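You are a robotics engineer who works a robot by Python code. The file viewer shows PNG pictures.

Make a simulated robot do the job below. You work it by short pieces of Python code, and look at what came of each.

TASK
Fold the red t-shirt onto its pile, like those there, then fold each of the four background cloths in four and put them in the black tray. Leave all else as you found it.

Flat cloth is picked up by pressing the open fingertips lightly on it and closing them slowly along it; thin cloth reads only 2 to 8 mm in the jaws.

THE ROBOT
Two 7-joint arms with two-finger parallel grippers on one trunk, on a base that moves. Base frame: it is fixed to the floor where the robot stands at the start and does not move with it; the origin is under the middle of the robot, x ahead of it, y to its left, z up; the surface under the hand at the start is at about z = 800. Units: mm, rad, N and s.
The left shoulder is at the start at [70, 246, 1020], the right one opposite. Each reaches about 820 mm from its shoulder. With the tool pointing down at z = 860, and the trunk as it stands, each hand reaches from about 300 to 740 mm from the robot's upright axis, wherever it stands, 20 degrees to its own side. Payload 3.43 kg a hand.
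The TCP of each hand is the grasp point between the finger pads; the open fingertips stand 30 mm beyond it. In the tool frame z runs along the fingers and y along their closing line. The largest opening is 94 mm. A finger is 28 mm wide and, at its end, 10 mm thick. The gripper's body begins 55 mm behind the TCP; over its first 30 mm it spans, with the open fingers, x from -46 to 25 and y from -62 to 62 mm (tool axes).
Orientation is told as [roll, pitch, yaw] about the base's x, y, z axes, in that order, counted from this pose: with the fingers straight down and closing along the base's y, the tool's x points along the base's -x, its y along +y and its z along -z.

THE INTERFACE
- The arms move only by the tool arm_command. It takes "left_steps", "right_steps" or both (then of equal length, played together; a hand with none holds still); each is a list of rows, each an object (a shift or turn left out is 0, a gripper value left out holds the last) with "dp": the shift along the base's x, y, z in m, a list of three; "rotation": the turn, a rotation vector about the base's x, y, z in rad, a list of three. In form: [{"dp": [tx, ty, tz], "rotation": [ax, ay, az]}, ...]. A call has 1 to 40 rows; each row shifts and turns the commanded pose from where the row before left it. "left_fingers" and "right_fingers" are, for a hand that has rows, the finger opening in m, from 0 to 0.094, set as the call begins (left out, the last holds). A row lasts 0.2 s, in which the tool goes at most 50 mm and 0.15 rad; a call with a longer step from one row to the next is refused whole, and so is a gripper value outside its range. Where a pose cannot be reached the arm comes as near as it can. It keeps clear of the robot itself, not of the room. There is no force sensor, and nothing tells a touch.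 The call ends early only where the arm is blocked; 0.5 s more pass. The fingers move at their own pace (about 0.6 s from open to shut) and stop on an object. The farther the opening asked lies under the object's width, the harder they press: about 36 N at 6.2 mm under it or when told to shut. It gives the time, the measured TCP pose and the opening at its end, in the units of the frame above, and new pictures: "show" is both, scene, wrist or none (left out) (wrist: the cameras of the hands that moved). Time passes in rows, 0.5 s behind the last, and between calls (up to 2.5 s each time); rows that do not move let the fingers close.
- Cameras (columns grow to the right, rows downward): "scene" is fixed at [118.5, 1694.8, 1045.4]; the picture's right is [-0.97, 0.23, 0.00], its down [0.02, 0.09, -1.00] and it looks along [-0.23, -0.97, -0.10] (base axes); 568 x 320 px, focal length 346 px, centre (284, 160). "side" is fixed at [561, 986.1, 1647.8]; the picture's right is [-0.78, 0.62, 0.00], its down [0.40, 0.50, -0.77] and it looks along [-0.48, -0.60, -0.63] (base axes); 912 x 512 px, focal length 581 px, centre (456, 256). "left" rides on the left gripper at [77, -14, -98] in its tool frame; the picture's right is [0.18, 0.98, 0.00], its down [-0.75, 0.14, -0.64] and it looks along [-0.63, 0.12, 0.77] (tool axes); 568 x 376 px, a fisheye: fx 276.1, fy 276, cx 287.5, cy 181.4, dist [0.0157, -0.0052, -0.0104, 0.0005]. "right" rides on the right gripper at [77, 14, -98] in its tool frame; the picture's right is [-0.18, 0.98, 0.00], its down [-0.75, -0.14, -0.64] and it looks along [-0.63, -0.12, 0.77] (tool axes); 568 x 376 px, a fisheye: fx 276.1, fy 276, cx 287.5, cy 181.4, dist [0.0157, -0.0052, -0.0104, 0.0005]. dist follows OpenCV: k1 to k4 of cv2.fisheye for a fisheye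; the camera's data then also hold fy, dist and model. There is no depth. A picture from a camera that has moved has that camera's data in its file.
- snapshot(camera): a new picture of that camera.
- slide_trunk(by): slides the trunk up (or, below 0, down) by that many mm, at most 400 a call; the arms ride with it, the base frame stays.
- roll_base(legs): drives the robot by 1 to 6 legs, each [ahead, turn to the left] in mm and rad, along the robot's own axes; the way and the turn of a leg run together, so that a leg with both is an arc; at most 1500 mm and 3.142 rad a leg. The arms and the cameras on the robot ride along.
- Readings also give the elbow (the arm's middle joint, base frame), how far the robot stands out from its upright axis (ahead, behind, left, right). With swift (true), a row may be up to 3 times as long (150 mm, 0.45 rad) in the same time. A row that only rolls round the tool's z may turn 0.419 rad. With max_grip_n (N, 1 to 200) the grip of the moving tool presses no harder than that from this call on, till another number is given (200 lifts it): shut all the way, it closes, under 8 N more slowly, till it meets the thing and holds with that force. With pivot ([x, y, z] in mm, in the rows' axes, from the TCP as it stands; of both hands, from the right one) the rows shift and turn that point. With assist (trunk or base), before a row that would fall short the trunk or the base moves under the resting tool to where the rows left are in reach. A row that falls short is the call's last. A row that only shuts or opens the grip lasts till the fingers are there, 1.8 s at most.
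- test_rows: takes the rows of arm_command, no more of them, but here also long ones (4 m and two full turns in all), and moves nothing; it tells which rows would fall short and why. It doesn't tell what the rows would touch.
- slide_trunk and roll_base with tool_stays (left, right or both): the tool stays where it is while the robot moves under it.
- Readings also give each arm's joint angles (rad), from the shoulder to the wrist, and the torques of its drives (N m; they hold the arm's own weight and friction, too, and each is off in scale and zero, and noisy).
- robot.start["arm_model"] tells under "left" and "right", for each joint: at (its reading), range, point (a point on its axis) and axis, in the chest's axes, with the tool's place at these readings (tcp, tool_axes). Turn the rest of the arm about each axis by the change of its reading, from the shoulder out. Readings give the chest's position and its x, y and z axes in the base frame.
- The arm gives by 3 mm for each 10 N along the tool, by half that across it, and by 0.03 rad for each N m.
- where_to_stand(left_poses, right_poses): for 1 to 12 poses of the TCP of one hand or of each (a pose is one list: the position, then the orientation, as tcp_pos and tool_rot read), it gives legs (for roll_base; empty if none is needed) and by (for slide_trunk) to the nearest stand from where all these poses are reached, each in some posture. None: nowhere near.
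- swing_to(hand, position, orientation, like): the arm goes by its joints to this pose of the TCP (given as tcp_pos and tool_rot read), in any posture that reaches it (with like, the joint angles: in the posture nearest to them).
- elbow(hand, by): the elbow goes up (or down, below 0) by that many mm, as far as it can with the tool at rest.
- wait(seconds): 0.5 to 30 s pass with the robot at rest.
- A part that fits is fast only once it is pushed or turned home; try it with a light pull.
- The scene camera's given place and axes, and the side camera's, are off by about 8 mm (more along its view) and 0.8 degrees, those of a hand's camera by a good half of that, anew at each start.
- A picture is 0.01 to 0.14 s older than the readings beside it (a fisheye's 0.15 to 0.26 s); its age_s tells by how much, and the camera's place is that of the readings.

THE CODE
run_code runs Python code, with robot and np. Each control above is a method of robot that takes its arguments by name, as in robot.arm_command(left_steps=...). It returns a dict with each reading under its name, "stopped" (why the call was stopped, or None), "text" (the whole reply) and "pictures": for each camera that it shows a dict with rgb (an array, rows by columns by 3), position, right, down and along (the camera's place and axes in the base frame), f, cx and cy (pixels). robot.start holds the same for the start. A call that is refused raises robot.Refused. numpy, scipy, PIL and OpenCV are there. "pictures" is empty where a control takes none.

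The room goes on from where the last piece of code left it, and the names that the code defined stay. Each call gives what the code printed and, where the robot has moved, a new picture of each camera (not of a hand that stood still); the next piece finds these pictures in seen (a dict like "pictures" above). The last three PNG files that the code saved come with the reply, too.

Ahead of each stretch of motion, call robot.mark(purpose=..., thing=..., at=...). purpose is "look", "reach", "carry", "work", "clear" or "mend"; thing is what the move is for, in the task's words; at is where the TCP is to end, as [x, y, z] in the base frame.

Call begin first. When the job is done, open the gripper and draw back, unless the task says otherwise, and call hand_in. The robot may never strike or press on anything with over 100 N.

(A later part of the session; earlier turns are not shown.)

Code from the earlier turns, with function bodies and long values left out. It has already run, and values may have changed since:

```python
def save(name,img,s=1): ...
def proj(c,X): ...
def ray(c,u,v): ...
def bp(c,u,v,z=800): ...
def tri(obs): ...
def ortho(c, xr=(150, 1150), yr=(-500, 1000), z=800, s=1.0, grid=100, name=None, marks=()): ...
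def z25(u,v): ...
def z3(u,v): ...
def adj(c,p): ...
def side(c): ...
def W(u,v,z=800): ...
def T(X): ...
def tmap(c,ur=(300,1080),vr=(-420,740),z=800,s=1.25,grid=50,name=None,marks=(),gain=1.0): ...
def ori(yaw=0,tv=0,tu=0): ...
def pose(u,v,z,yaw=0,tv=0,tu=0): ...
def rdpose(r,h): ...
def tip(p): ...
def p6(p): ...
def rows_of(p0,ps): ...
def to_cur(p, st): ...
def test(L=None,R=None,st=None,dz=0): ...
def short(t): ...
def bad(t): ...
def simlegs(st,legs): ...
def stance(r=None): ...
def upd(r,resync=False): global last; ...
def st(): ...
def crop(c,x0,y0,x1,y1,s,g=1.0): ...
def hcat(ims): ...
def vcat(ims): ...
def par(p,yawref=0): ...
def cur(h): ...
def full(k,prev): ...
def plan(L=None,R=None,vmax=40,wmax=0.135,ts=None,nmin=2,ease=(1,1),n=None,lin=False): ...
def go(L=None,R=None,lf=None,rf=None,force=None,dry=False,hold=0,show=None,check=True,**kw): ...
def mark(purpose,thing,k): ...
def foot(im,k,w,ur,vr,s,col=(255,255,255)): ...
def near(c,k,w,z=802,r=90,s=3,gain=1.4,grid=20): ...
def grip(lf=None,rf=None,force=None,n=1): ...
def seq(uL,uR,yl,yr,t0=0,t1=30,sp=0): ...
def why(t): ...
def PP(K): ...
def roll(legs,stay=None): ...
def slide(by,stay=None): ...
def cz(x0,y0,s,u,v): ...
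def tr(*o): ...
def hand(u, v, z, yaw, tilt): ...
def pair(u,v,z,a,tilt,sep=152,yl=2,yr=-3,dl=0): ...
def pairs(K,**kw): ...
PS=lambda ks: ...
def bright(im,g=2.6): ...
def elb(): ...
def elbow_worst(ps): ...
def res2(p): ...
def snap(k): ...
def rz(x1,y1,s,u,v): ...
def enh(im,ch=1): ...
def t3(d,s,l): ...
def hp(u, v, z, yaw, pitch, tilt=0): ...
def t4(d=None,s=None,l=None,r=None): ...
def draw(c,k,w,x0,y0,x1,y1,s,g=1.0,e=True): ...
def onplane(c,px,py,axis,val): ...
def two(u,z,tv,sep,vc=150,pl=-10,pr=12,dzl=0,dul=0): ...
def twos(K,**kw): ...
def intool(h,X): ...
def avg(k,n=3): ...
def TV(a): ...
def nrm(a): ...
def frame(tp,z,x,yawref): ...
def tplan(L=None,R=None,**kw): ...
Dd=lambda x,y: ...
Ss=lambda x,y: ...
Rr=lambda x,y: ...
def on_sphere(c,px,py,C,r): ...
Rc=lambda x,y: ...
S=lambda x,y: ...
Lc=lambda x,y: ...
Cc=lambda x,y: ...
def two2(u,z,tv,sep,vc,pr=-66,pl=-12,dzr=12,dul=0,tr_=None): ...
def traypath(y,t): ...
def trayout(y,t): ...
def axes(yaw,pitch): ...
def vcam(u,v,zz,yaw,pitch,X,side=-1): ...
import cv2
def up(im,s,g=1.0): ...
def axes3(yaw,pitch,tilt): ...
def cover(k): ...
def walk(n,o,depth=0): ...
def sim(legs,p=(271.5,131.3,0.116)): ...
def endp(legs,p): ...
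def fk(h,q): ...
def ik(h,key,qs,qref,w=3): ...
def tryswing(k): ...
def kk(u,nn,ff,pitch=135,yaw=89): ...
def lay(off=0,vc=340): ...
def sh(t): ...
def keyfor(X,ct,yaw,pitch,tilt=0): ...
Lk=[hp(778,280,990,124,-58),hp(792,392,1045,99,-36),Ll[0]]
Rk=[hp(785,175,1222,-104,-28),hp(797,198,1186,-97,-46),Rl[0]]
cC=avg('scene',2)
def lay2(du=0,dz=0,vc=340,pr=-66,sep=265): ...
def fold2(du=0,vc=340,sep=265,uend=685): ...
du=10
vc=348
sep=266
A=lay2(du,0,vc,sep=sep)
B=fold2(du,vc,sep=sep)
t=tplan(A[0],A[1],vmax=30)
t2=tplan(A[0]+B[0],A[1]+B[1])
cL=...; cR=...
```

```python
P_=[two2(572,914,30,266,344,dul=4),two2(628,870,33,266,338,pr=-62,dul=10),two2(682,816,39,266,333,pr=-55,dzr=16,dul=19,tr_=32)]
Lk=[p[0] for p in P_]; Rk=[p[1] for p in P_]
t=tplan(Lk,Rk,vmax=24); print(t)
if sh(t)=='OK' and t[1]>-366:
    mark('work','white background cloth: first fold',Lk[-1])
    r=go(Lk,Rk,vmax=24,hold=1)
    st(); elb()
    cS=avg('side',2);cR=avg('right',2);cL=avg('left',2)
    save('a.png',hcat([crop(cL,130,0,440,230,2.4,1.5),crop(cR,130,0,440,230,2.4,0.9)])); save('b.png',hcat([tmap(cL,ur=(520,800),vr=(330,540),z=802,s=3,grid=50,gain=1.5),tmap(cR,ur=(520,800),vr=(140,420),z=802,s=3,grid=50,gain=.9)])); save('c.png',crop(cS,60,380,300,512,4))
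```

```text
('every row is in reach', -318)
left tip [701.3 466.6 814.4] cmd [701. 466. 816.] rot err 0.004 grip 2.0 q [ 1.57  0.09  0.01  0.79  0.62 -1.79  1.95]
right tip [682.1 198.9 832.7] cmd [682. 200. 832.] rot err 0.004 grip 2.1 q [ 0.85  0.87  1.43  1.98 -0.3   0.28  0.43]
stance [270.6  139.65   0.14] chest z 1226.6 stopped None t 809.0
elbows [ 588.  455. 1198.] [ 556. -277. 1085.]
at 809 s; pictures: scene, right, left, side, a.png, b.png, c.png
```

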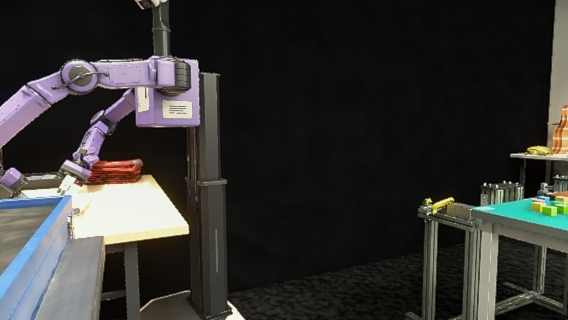

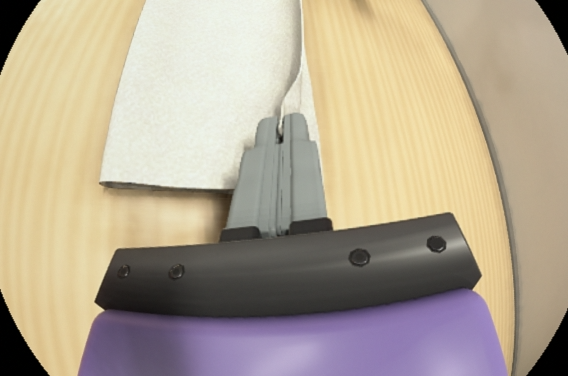

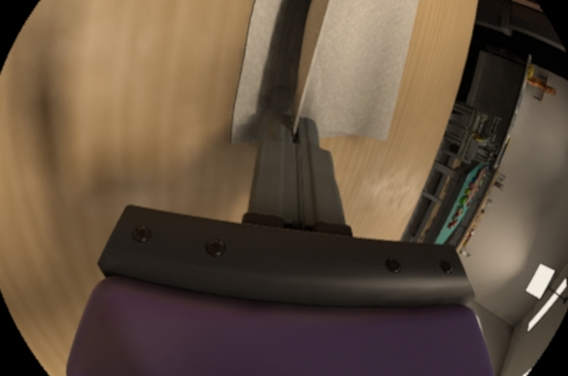

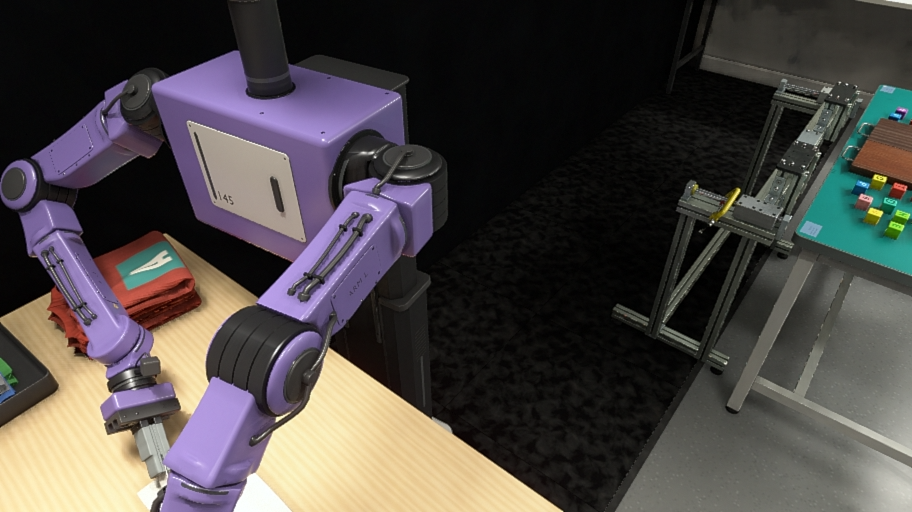

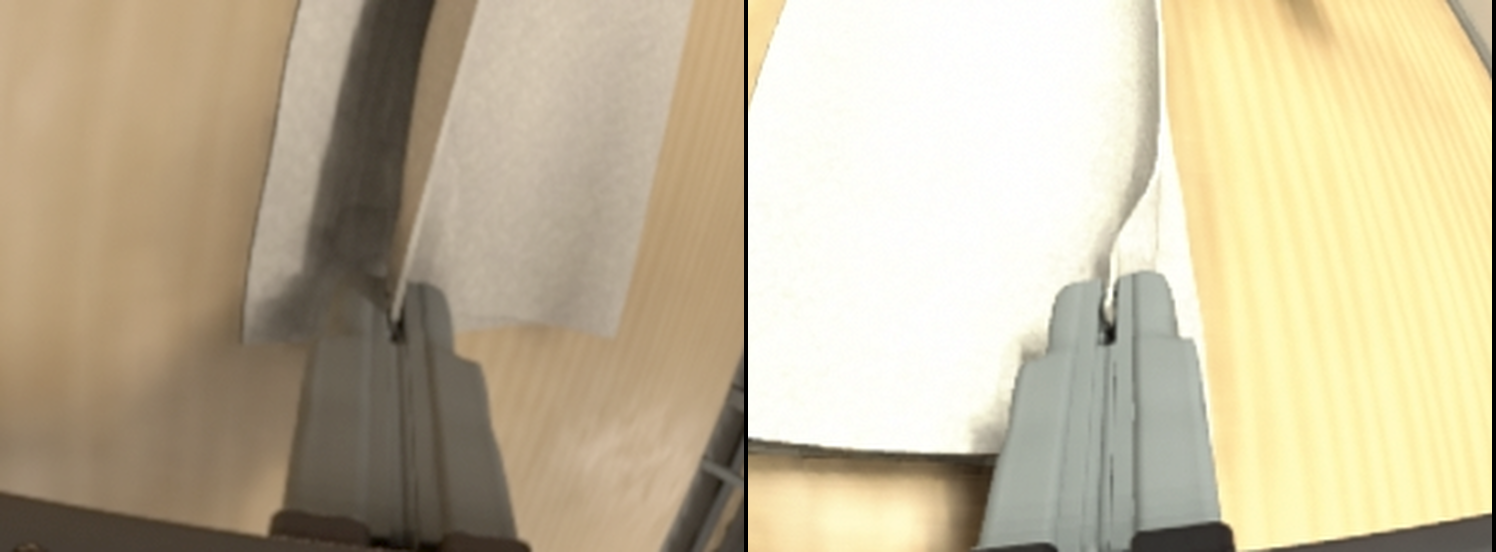

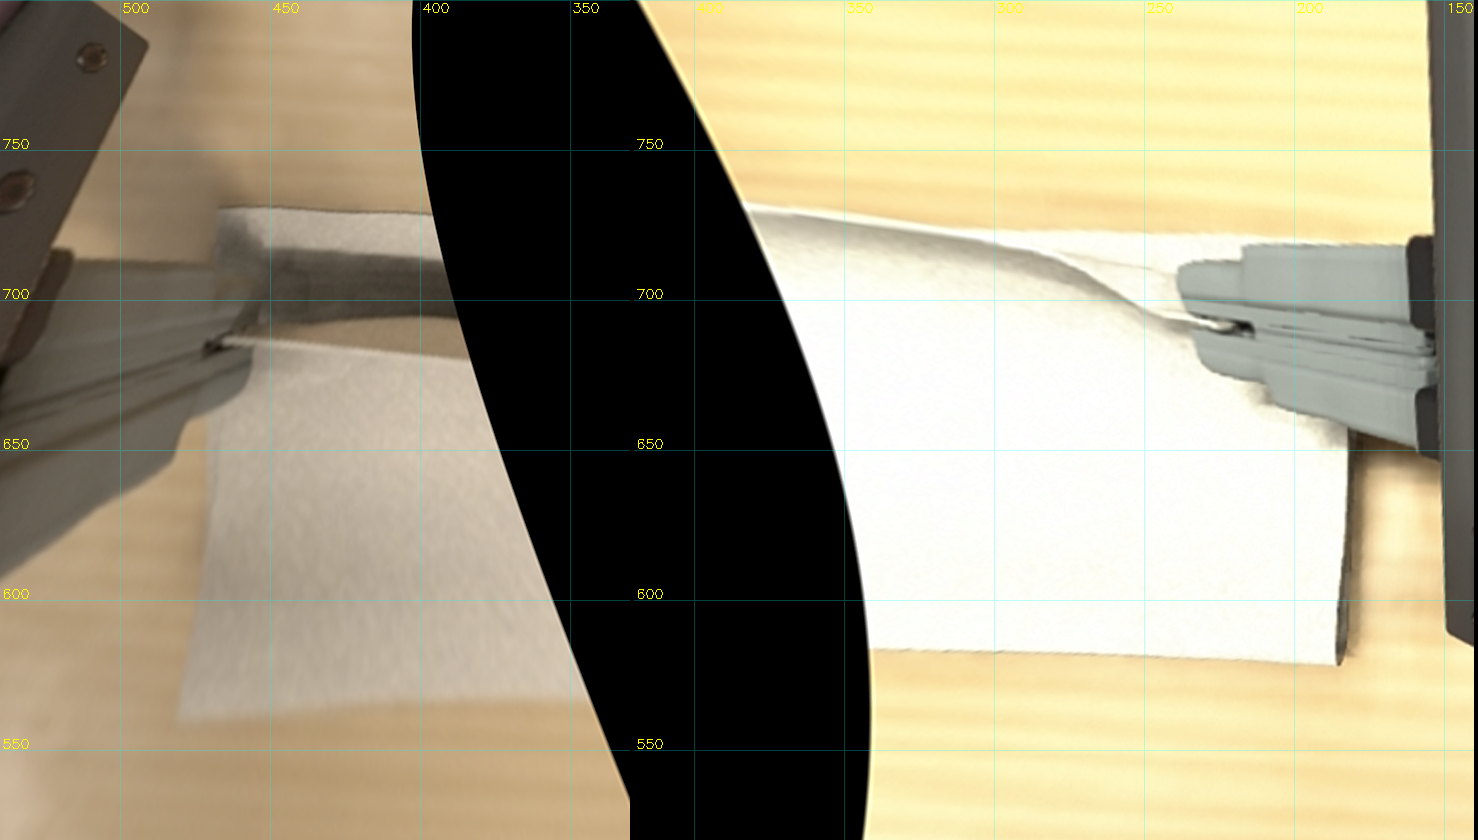

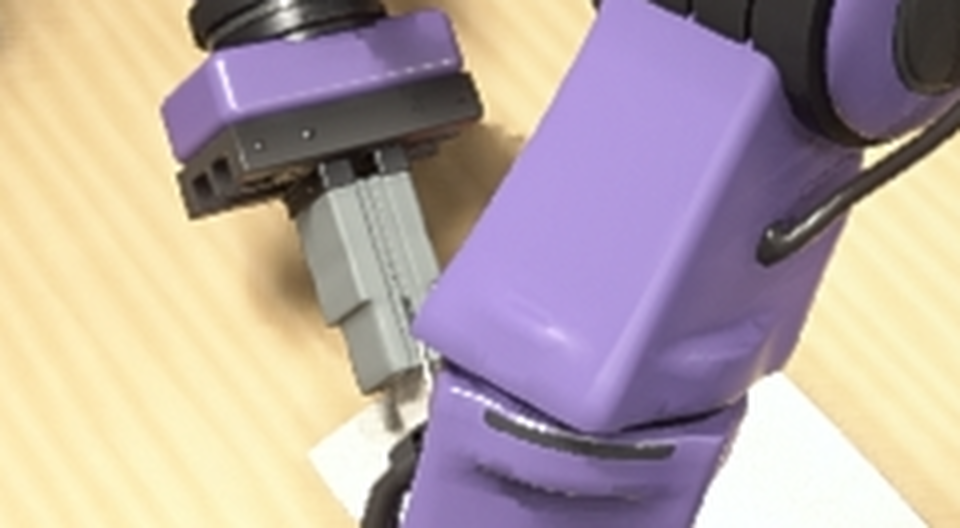

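```python
Lk=[hp(714,467.5,827,90,-12,36),hp(727,472,863,90,-12,24),hp(715,520,950,92,-10,8),hp(680,580,1020,95,-5,0)]
Rk=[hp(690,180.5,843,-90,-54,30),hp(695,166,877,-92,-46,20),hp(680,215,935,-130,-22,6),hp(652,322,930,-182,0,0)]
t=tplan(Lk,Rk,vmax=30); print(t)
if sh(t)=='OK' and t[1]>-366:
    mark('clear','white background cloth',Lk[-1])
    grip(16,16)
    r=go(Lk,Rk,vmax=30,hold=1)
    st(); elb()
    cS=avg('side',2);cR=avg('right',2);cL=avg('left',2)
    save('a.png',tmap(cL,ur=(520,800),vr=(130,540),z=804,s=2.5,grid=50,gain=1.5)); save('b.png',tmap(cR,ur=(520,800),vr=(130,540),z=804,s=2.5,grid=50,gain=.9)); save('c.png',crop(cS,60,380,340,512,4))
```

```text
('every row is in reach', -303)
left tip [ 681.5  580.2 1018.6] cmd [ 680.  580. 1020.] rot err 0.004 grip 16.2 q [ 2.64  0.22 -0.3   1.83  0.3  -0.93  1.35]
right tip [651.8 320.7 930.1] cmd [652. 322. 930.] rot err 0.006 grip 16.0 q [ 1.51 -0.06  1.41  1.44  1.03  1.69  1.18]
stance [270.6  139.65   0.14] chest z 1226.6 stopped None t 814.7
elbows [ 453.  485. 1456.] [ 648.   -6. 1205.]
at 815 s; pictures: scene, right, left, side, a.png, b.png, c.png
```

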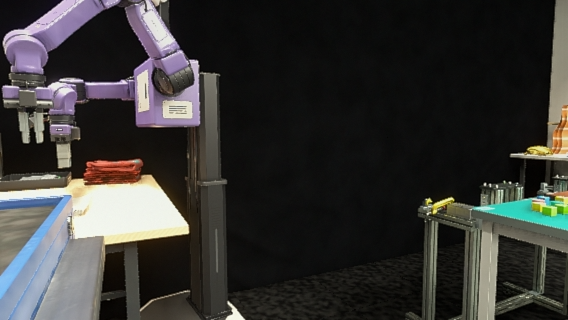

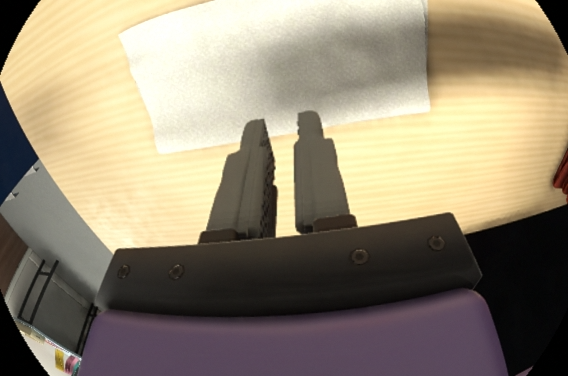

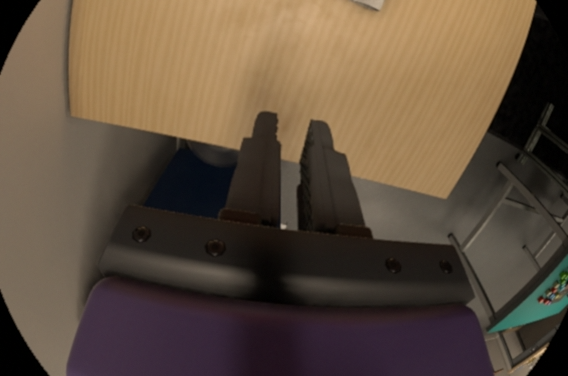

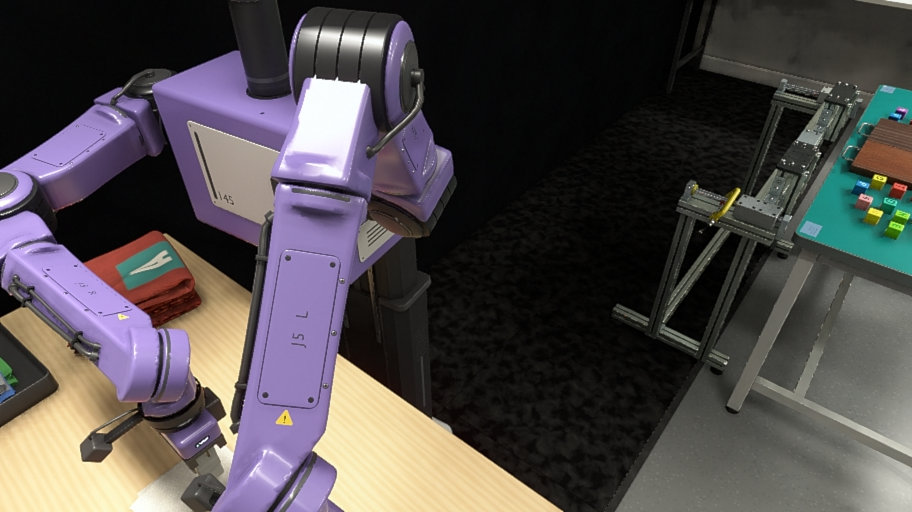

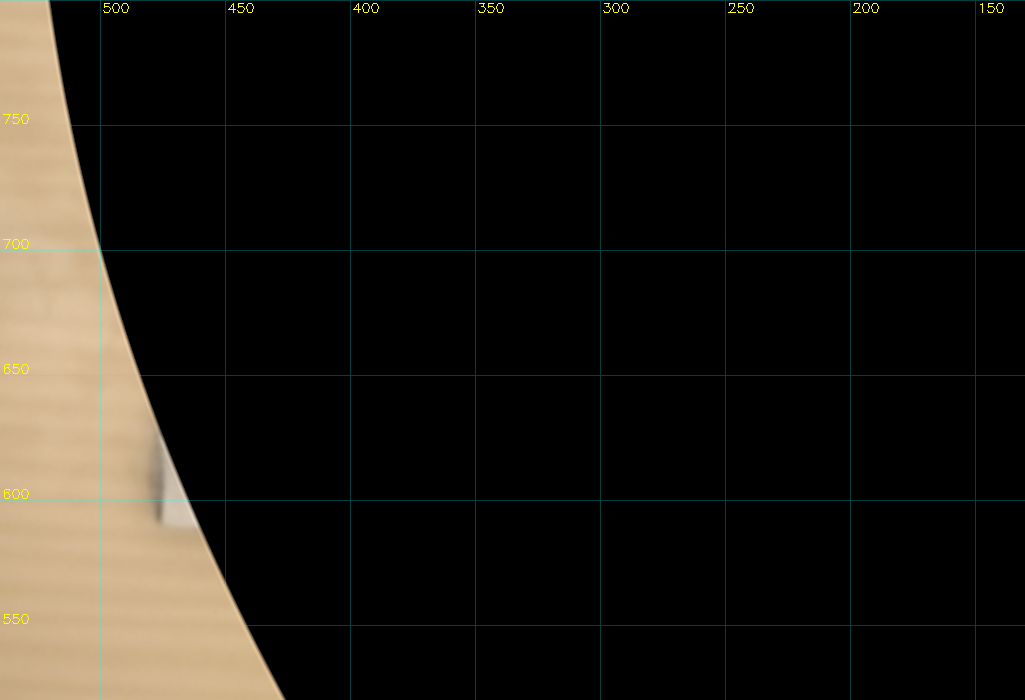

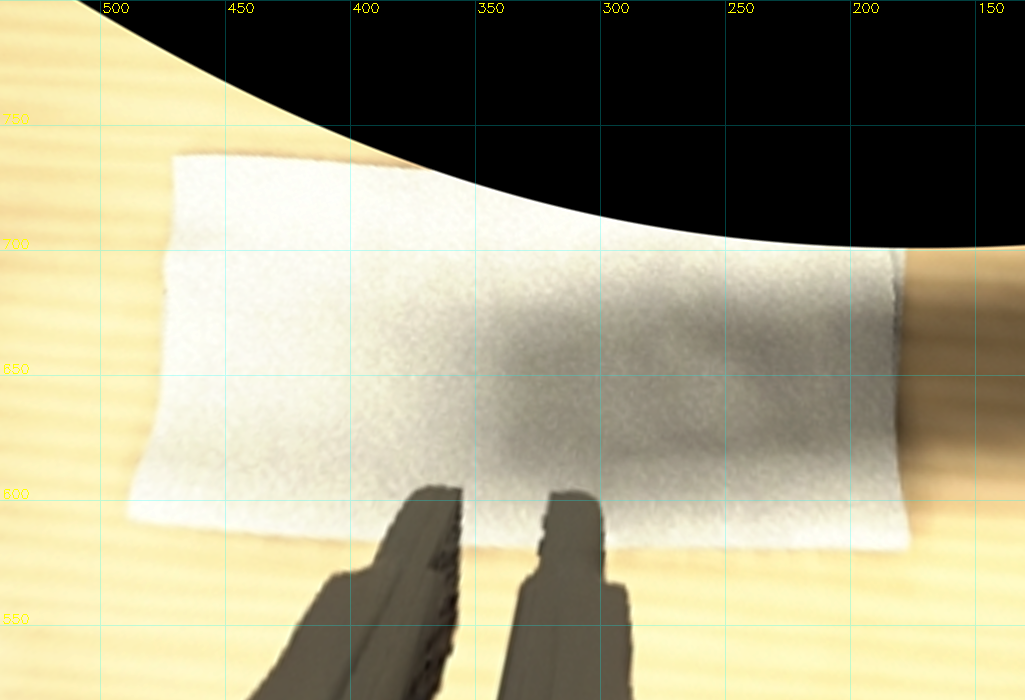

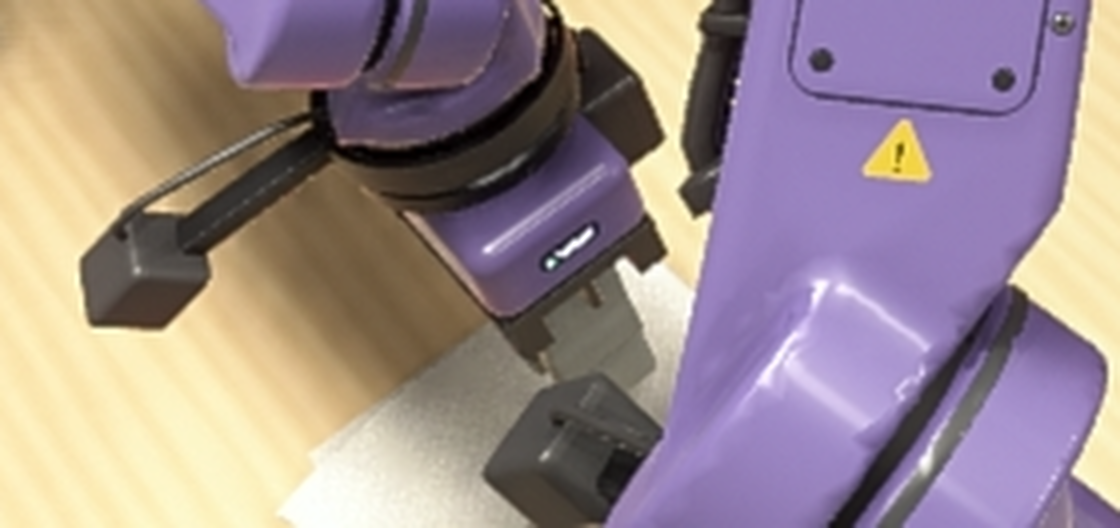

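```python
print('under R',onplane(cS,60+308/4,380+455/4,2,802).round(),'top R',onplane(cS,60+275/4,380+513/4,2,804).round())
save('a.png',crop(cR,100,0,200,170,6,0.85)); save('b.png',tmap(cS,ur=(640,780),vr=(140,280),z=803,s=5,grid=20))
```

```text
under R [719. 179. 802.] top R [738. 192. 804.]
at 815 s; pictures: a.png, b.png
```

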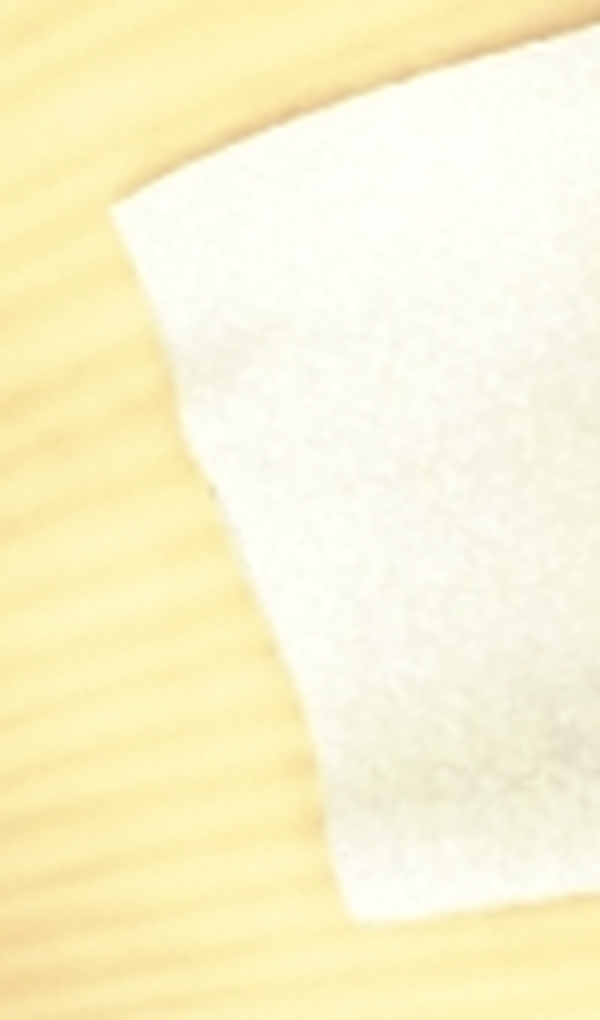

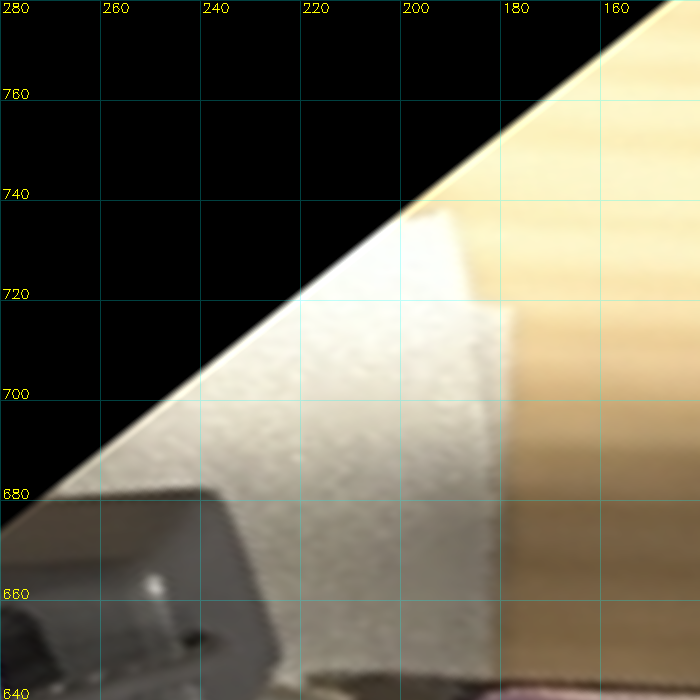

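```python
Y=-182
k=hp(657,327,798,Y,0)
mark('reach','middle of the white background cloth',k)
r=go(None,[hp(656,326,840,Y,0),k],rf=56,vmax=24,hold=1)
st()
cR=avg('right',2); im1=crop(cR,100,0,500,260,2,0.9)
grip(None,0,7.5); grip(None,0,40,n=3)
st()
cR=avg('right',2); cS=avg('side',2)
save('a.png',vcat([im1,crop(cR,100,0,500,260,2,0.9)])); save('c.png',crop(cS,60,380,340,512,4))
```

```text
left tip [ 679.9  578.5 1020. ] cmd [ 680.  580. 1020.] rot err 0.004 grip 16.2 q [ 2.64  0.22 -0.3   1.83  0.3  -0.93  1.35]
right tip [655.4 326.3 801.6] cmd [657. 327. 798.] rot err 0.003 grip 56.0 q [ 1.26 -0.15  1.28  1.2   0.94  1.48  1.17]
stance [270.6  139.65   0.14] chest z 1228.2 stopped None t 816.7
left tip [ 680.5  578.8 1019.6] cmd [ 680.  580. 1020.] rot err 0.004 grip 16.2 q [ 2.64  0.22 -0.3   1.83  0.3  -0.93  1.35]
right tip [656.1 327.1 802.3] cmd [657. 327. 798.] rot err 0.005 grip 7.6 q [ 1.26 -0.15  1.28  1.2   0.94  1.48  1.18]
stance [270.6  139.65   0.14] chest z 1228.0 stopped None t 821.7
at 822 s; pictures: scene, right, side, a.png, c.png
```

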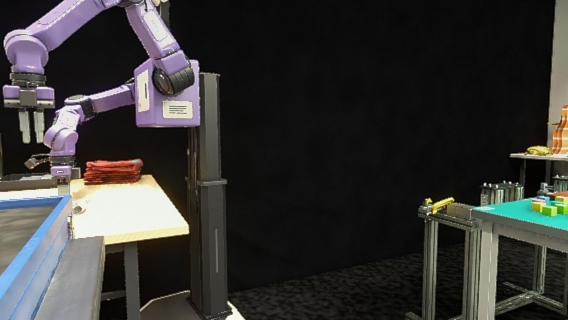

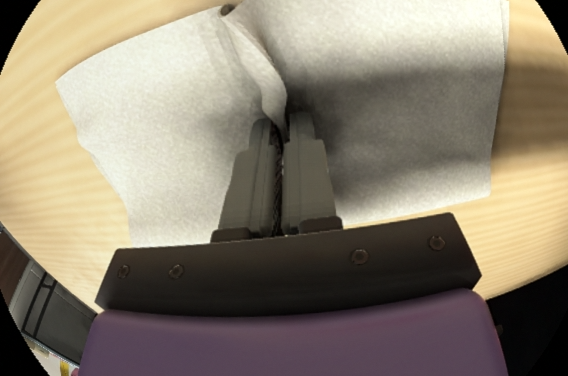

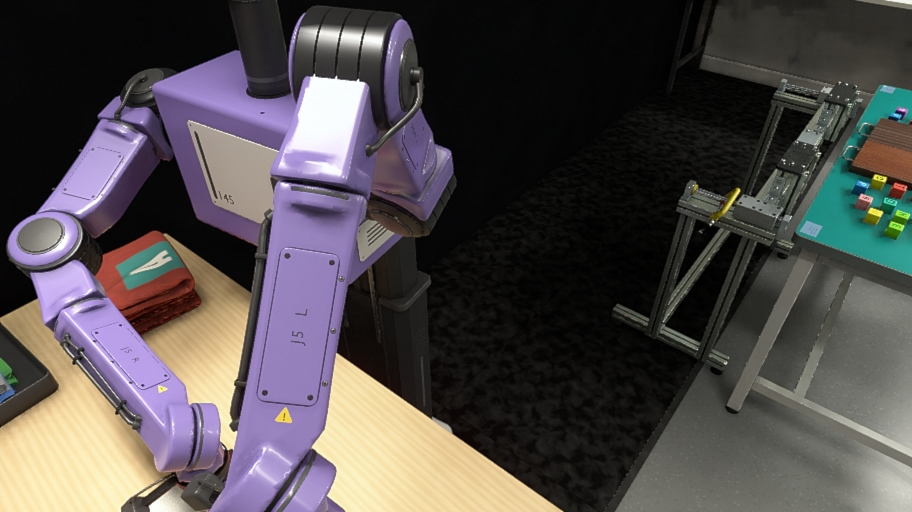

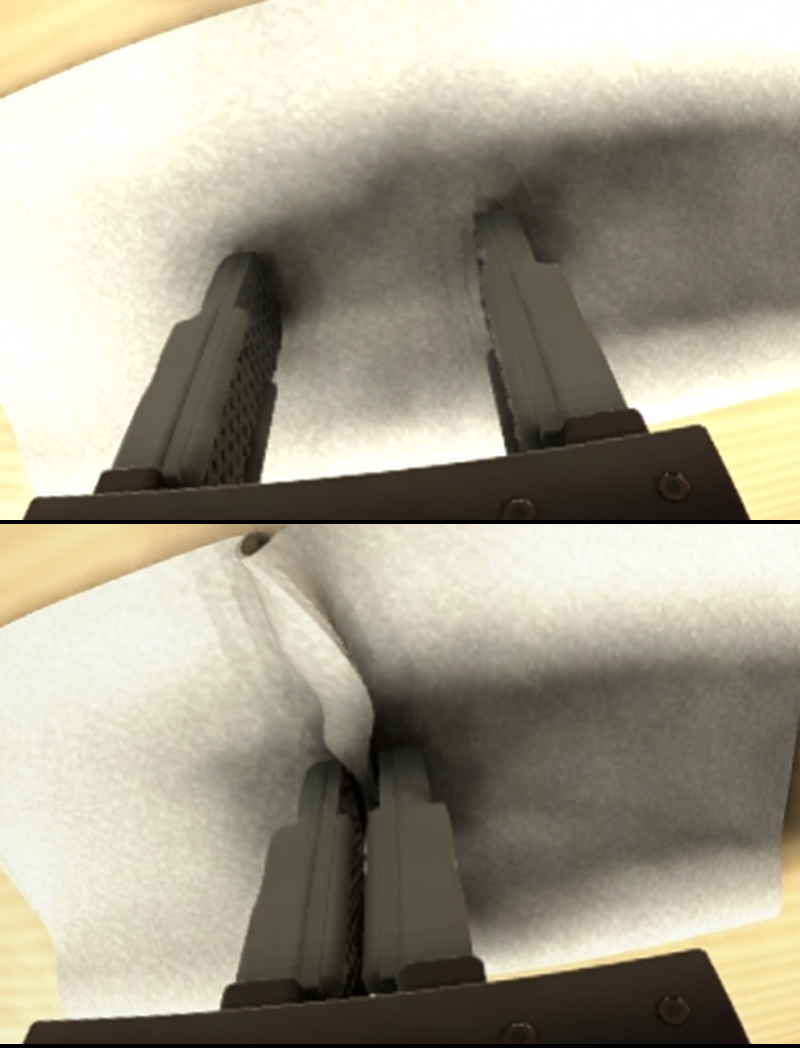

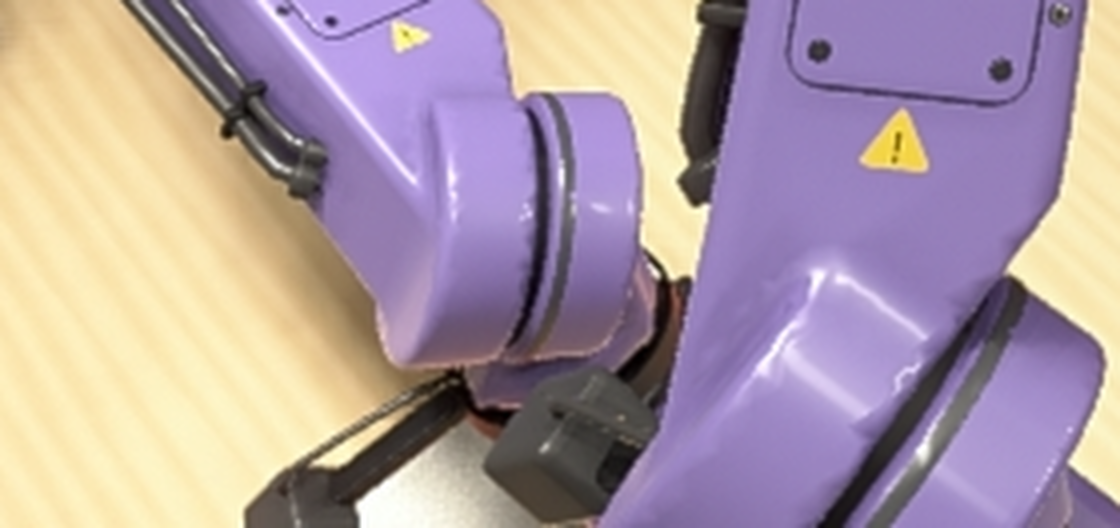

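```python
k=hp(657,327,809.5,Y,0)
mark('mend','pinch on the white background cloth',k)
grip(None,13,None,n=2)
r=go(None,[k],vmax=8)
cR=avg('right',1); im1=crop(cR,100,0,500,260,2,0.9)
grip(None,0,7.5); grip(None,0,40,n=3)
st()
cR=avg('right',2)
save('a.png',vcat([im1,crop(cR,100,0,500,260,2,0.9)]))
```

```text
left tip [ 679.9  579.7 1019.3] cmd [ 680.  580. 1020.] rot err 0.003 grip 16.2 q [ 2.64  0.22 -0.3   1.83  0.3  -0.93  1.35]
right tip [657.7 326.9 809.4] cmd [657.  327.  809.5] rot err 0.007 grip 3.6 q [ 1.28 -0.15  1.28  1.21  0.95  1.5   1.17]
stance [270.6  139.65   0.14] chest z 1228.9 stopped None t 825.5
at 826 s; pictures: scene, right, side, a.png
```

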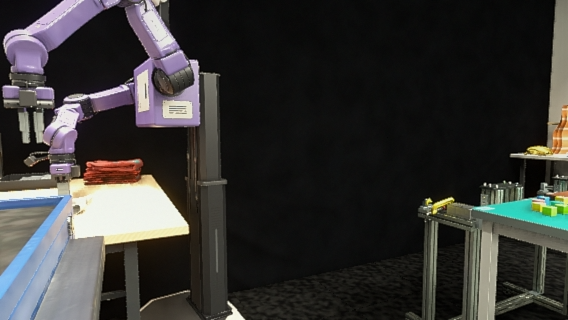

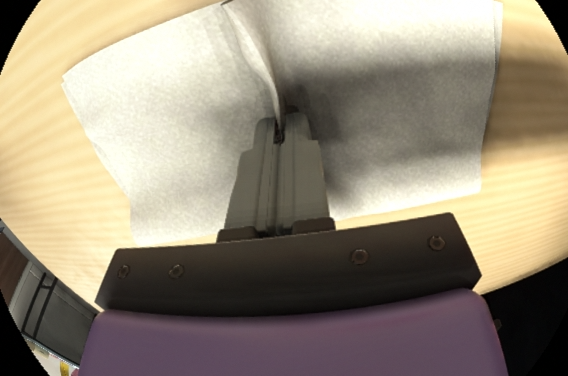

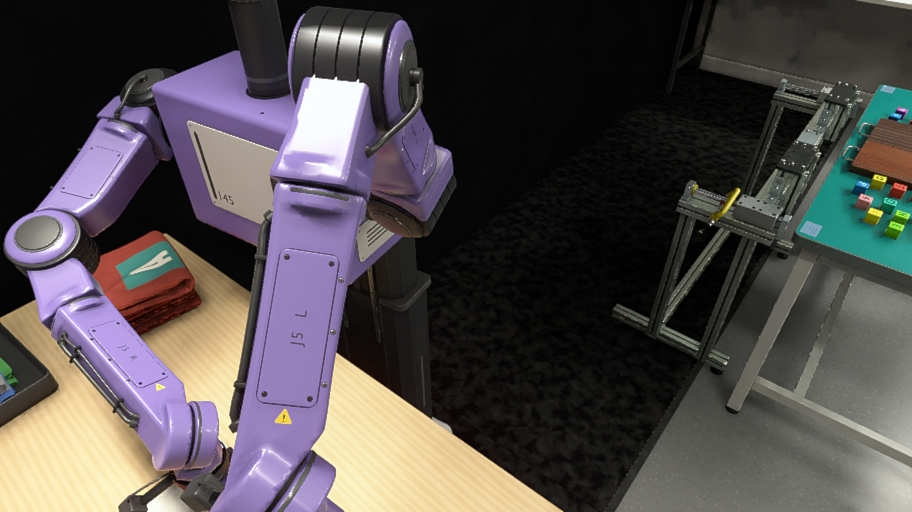

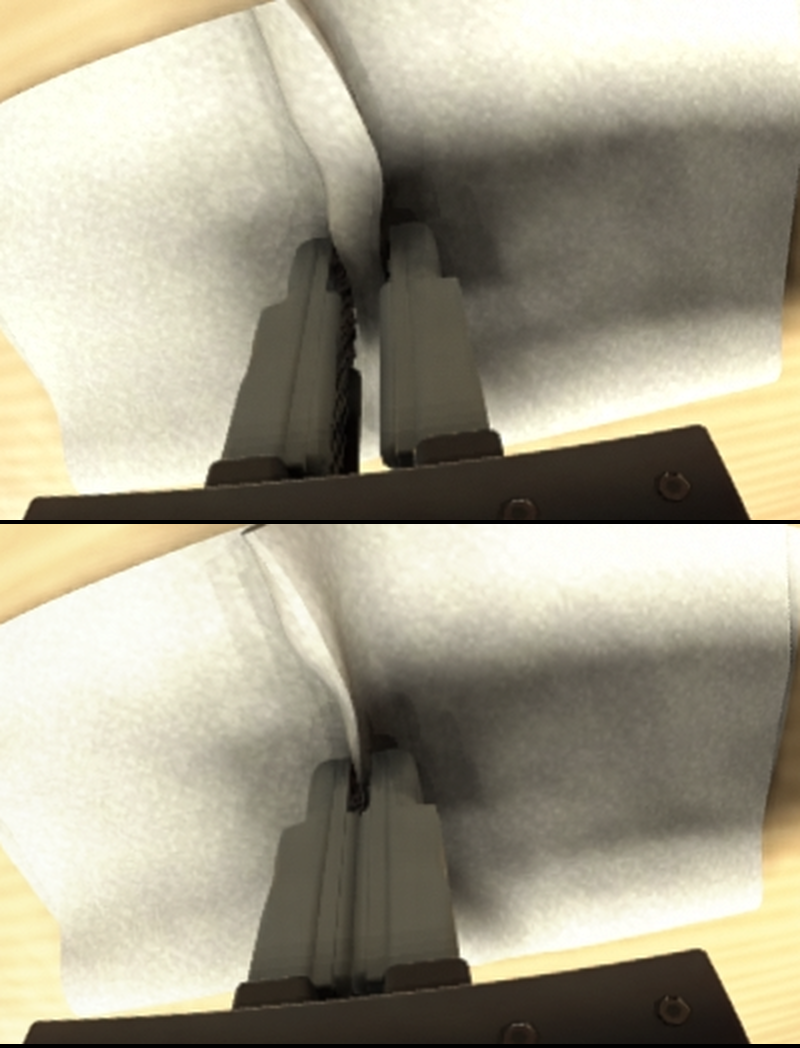

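```python
k=hp(660,322,968,Y,0)
mark('work','white background cloth: second fold',k)
r=go(None,[hp(657,327,880,Y,0),k],vmax=24,hold=3)
st()
cR=avg('right',2); cS=avg('side',2); cC=avg('scene',2)
save('a.png',crop(cR,150,0,450,240,3,0.9)); save('b.png',crop(cC,20,130,120,230,9,0.9)); save('c.png',crop(cS,60,380,340,512,4))
```

```text
left tip [ 680.   579.6 1019.2] cmd [ 680.  580. 1020.] rot err 0.003 grip 16.2 q [ 2.64  0.22 -0.3   1.83  0.3  -0.93  1.35]
right tip [657.8 323.7 967.7] cmd [660. 322. 968.] rot err 0.007 grip 3.6 q [ 1.59 -0.07  1.44  1.44  1.07  1.75  1.13]
stance [270.6  139.65   0.14] chest z 1228.9 stopped None t 828.0
at 829 s; pictures: scene, right, side, a.png, b.png, c.png
```

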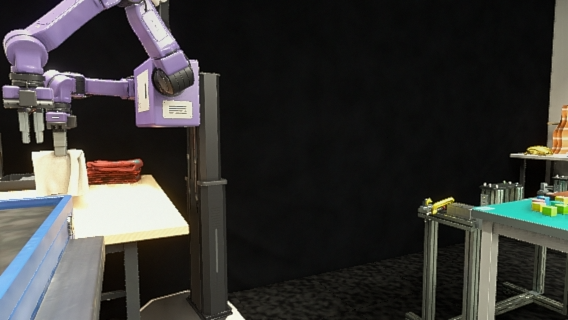

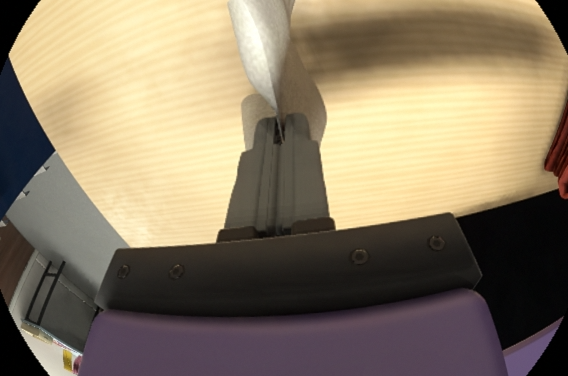

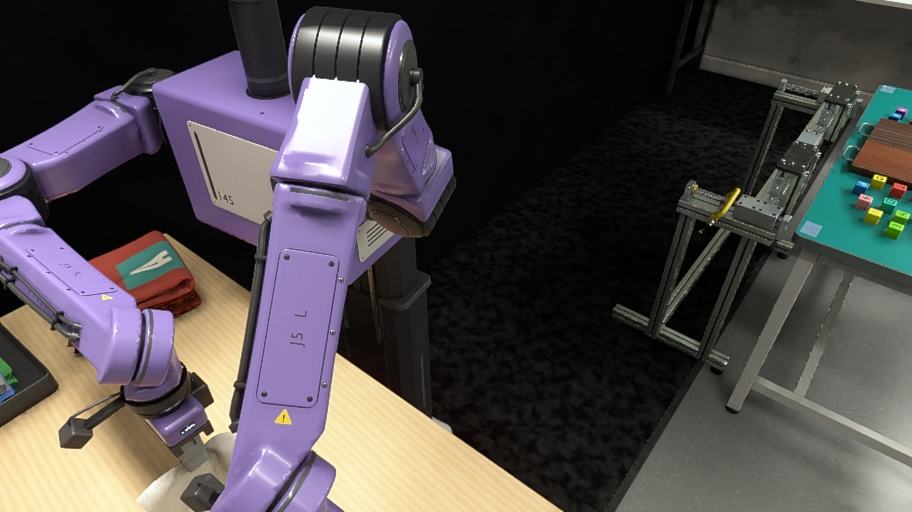

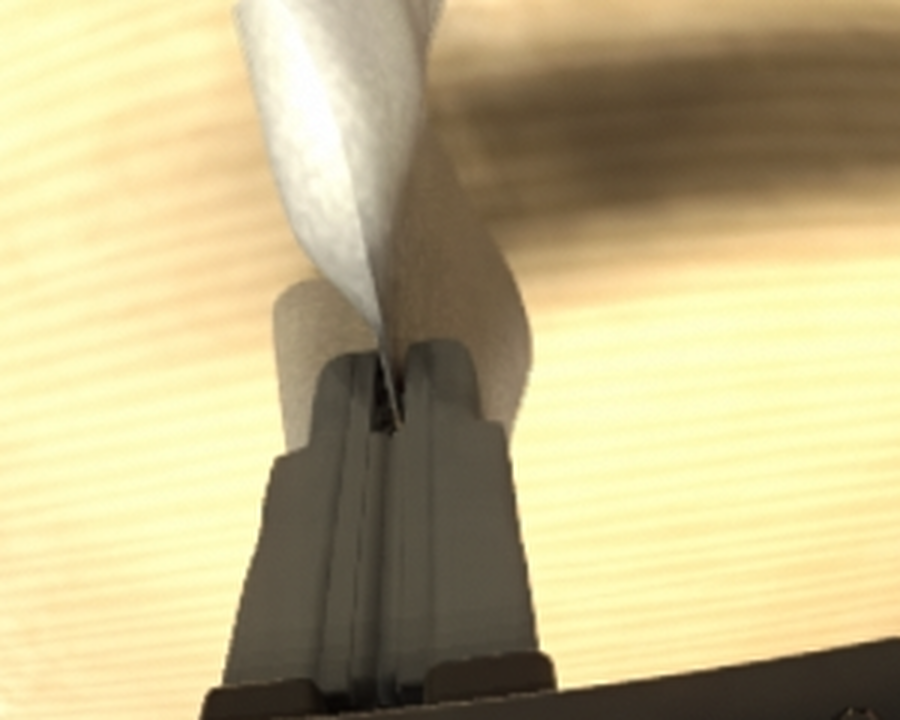

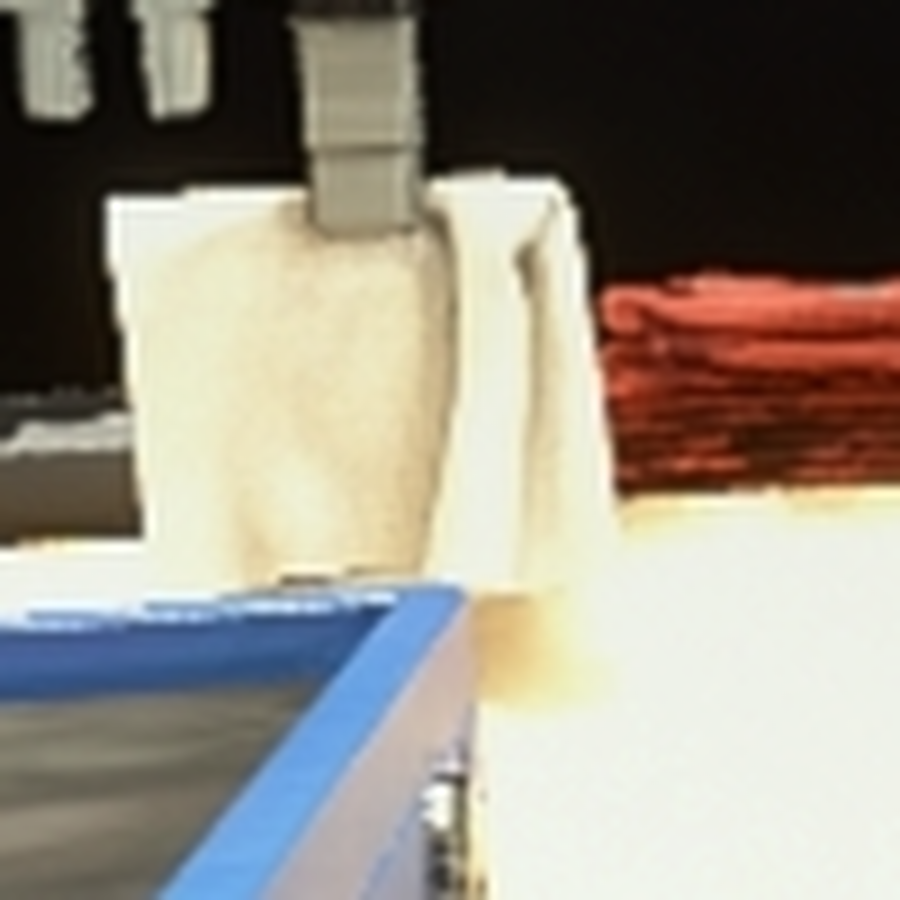

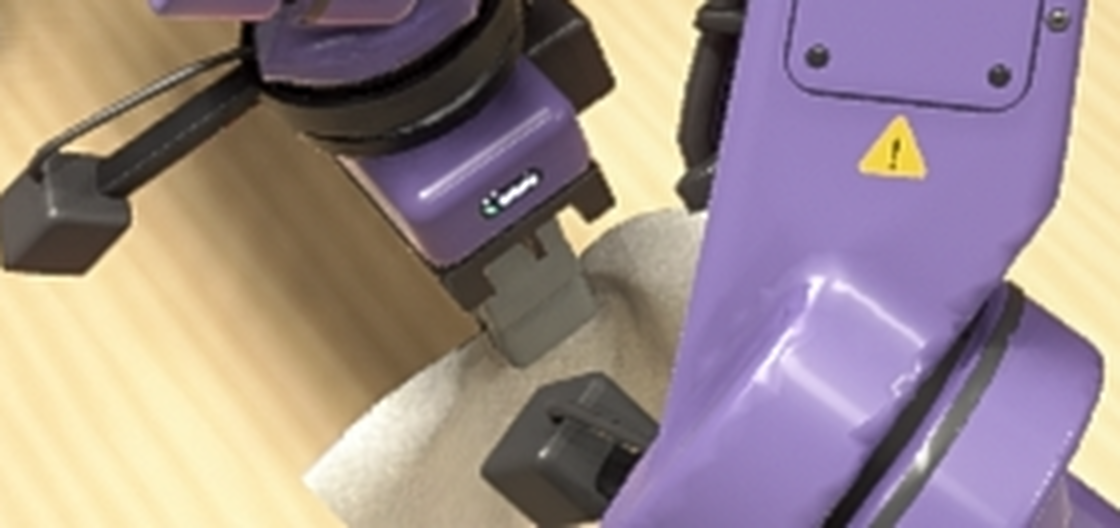

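```python
Y=-180
Rk=[hp(745,185,972,Y,0),hp(818,20,966,Y,0),hp(830,-60,947,Y,0),hp(830,-130,925,Y,0),hp(830,-205,905,Y,0),hp(830,-252,889,Y,0,-4),hp(830,-279,870,Y,0,-11),hp(830,-297,842,Y,0,-19)]
Ro=[hp(830,-307,851,Y,0,-15),hp(830,-316,877,Y,0,-7),hp(826,-292,922,Y,0,0),hp(800,-200,980,Y,0,6)]
print(tplan(None,Rk,vmax=28)); print(tplan(None,Rk+Ro))
save('b.png',crop(cC,0,160,90,200,12,1.3))
for px in [(5,178),(20,177),(30,176)]:
    print([onplane(cC,px[0],px[1],1,v).round() for v in (-160,-310)])
```

```text
('every row is in reach', -351)
('every row is in reach', -358)
[array([ 919., -160.,  849.]), array([ 956., -310.,  832.])]
[array([ 869., -160.,  850.]), array([ 901., -310.,  833.])]
[array([ 834., -160.,  852.]), array([ 863., -310.,  835.])]
at 830 s; pictures: scene, side, b.png
```

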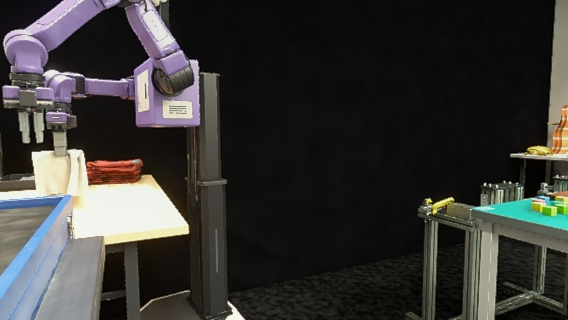

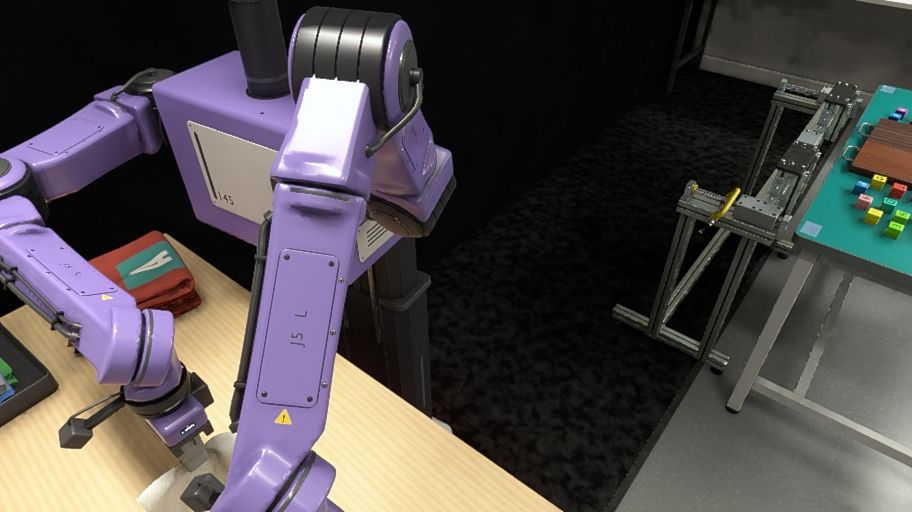

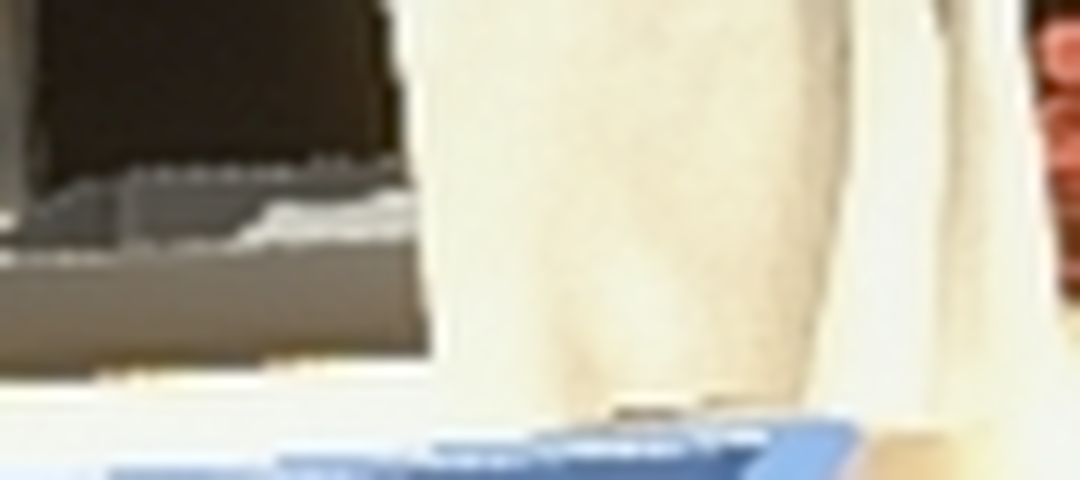

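```python
mark('carry','folded white background cloth into the black tray',Rk[-1])
r=go(None,Rk,vmax=28,hold=2)
st(); elb()
cR=avg('right',2); cS=avg('side',2); cC=avg('scene',2)
save('a.png',cv2.resize(cR['rgb'],None,fx=2,fy=2,interpolation=cv2.INTER_CUBIC)); save('b.png',crop(cC,0,140,100,200,10,1.0)); save('c.png',crop(cS,0,280,140,440,5))
```

```text
left tip [ 680.2  579.3 1019.3] cmd [ 680.  580. 1020.] rot err 0.003 grip 16.2 q [ 2.64  0.22 -0.3   1.83  0.29 -0.93  1.36]
right tip [ 827.7 -296.3  840.8] cmd [ 830. -297.  842.] rot err 0.008 grip 3.6 q [ 1.4   1.24  1.23  1.15  1.73  1.32 -0.52]
stance [270.6  139.65   0.14] chest z 1229.1 stopped None t 836.5
elbows [ 451.  486. 1456.] [ 528. -344. 1195.]
at 837 s; pictures: scene, right, side, a.png, b.png, c.png
```

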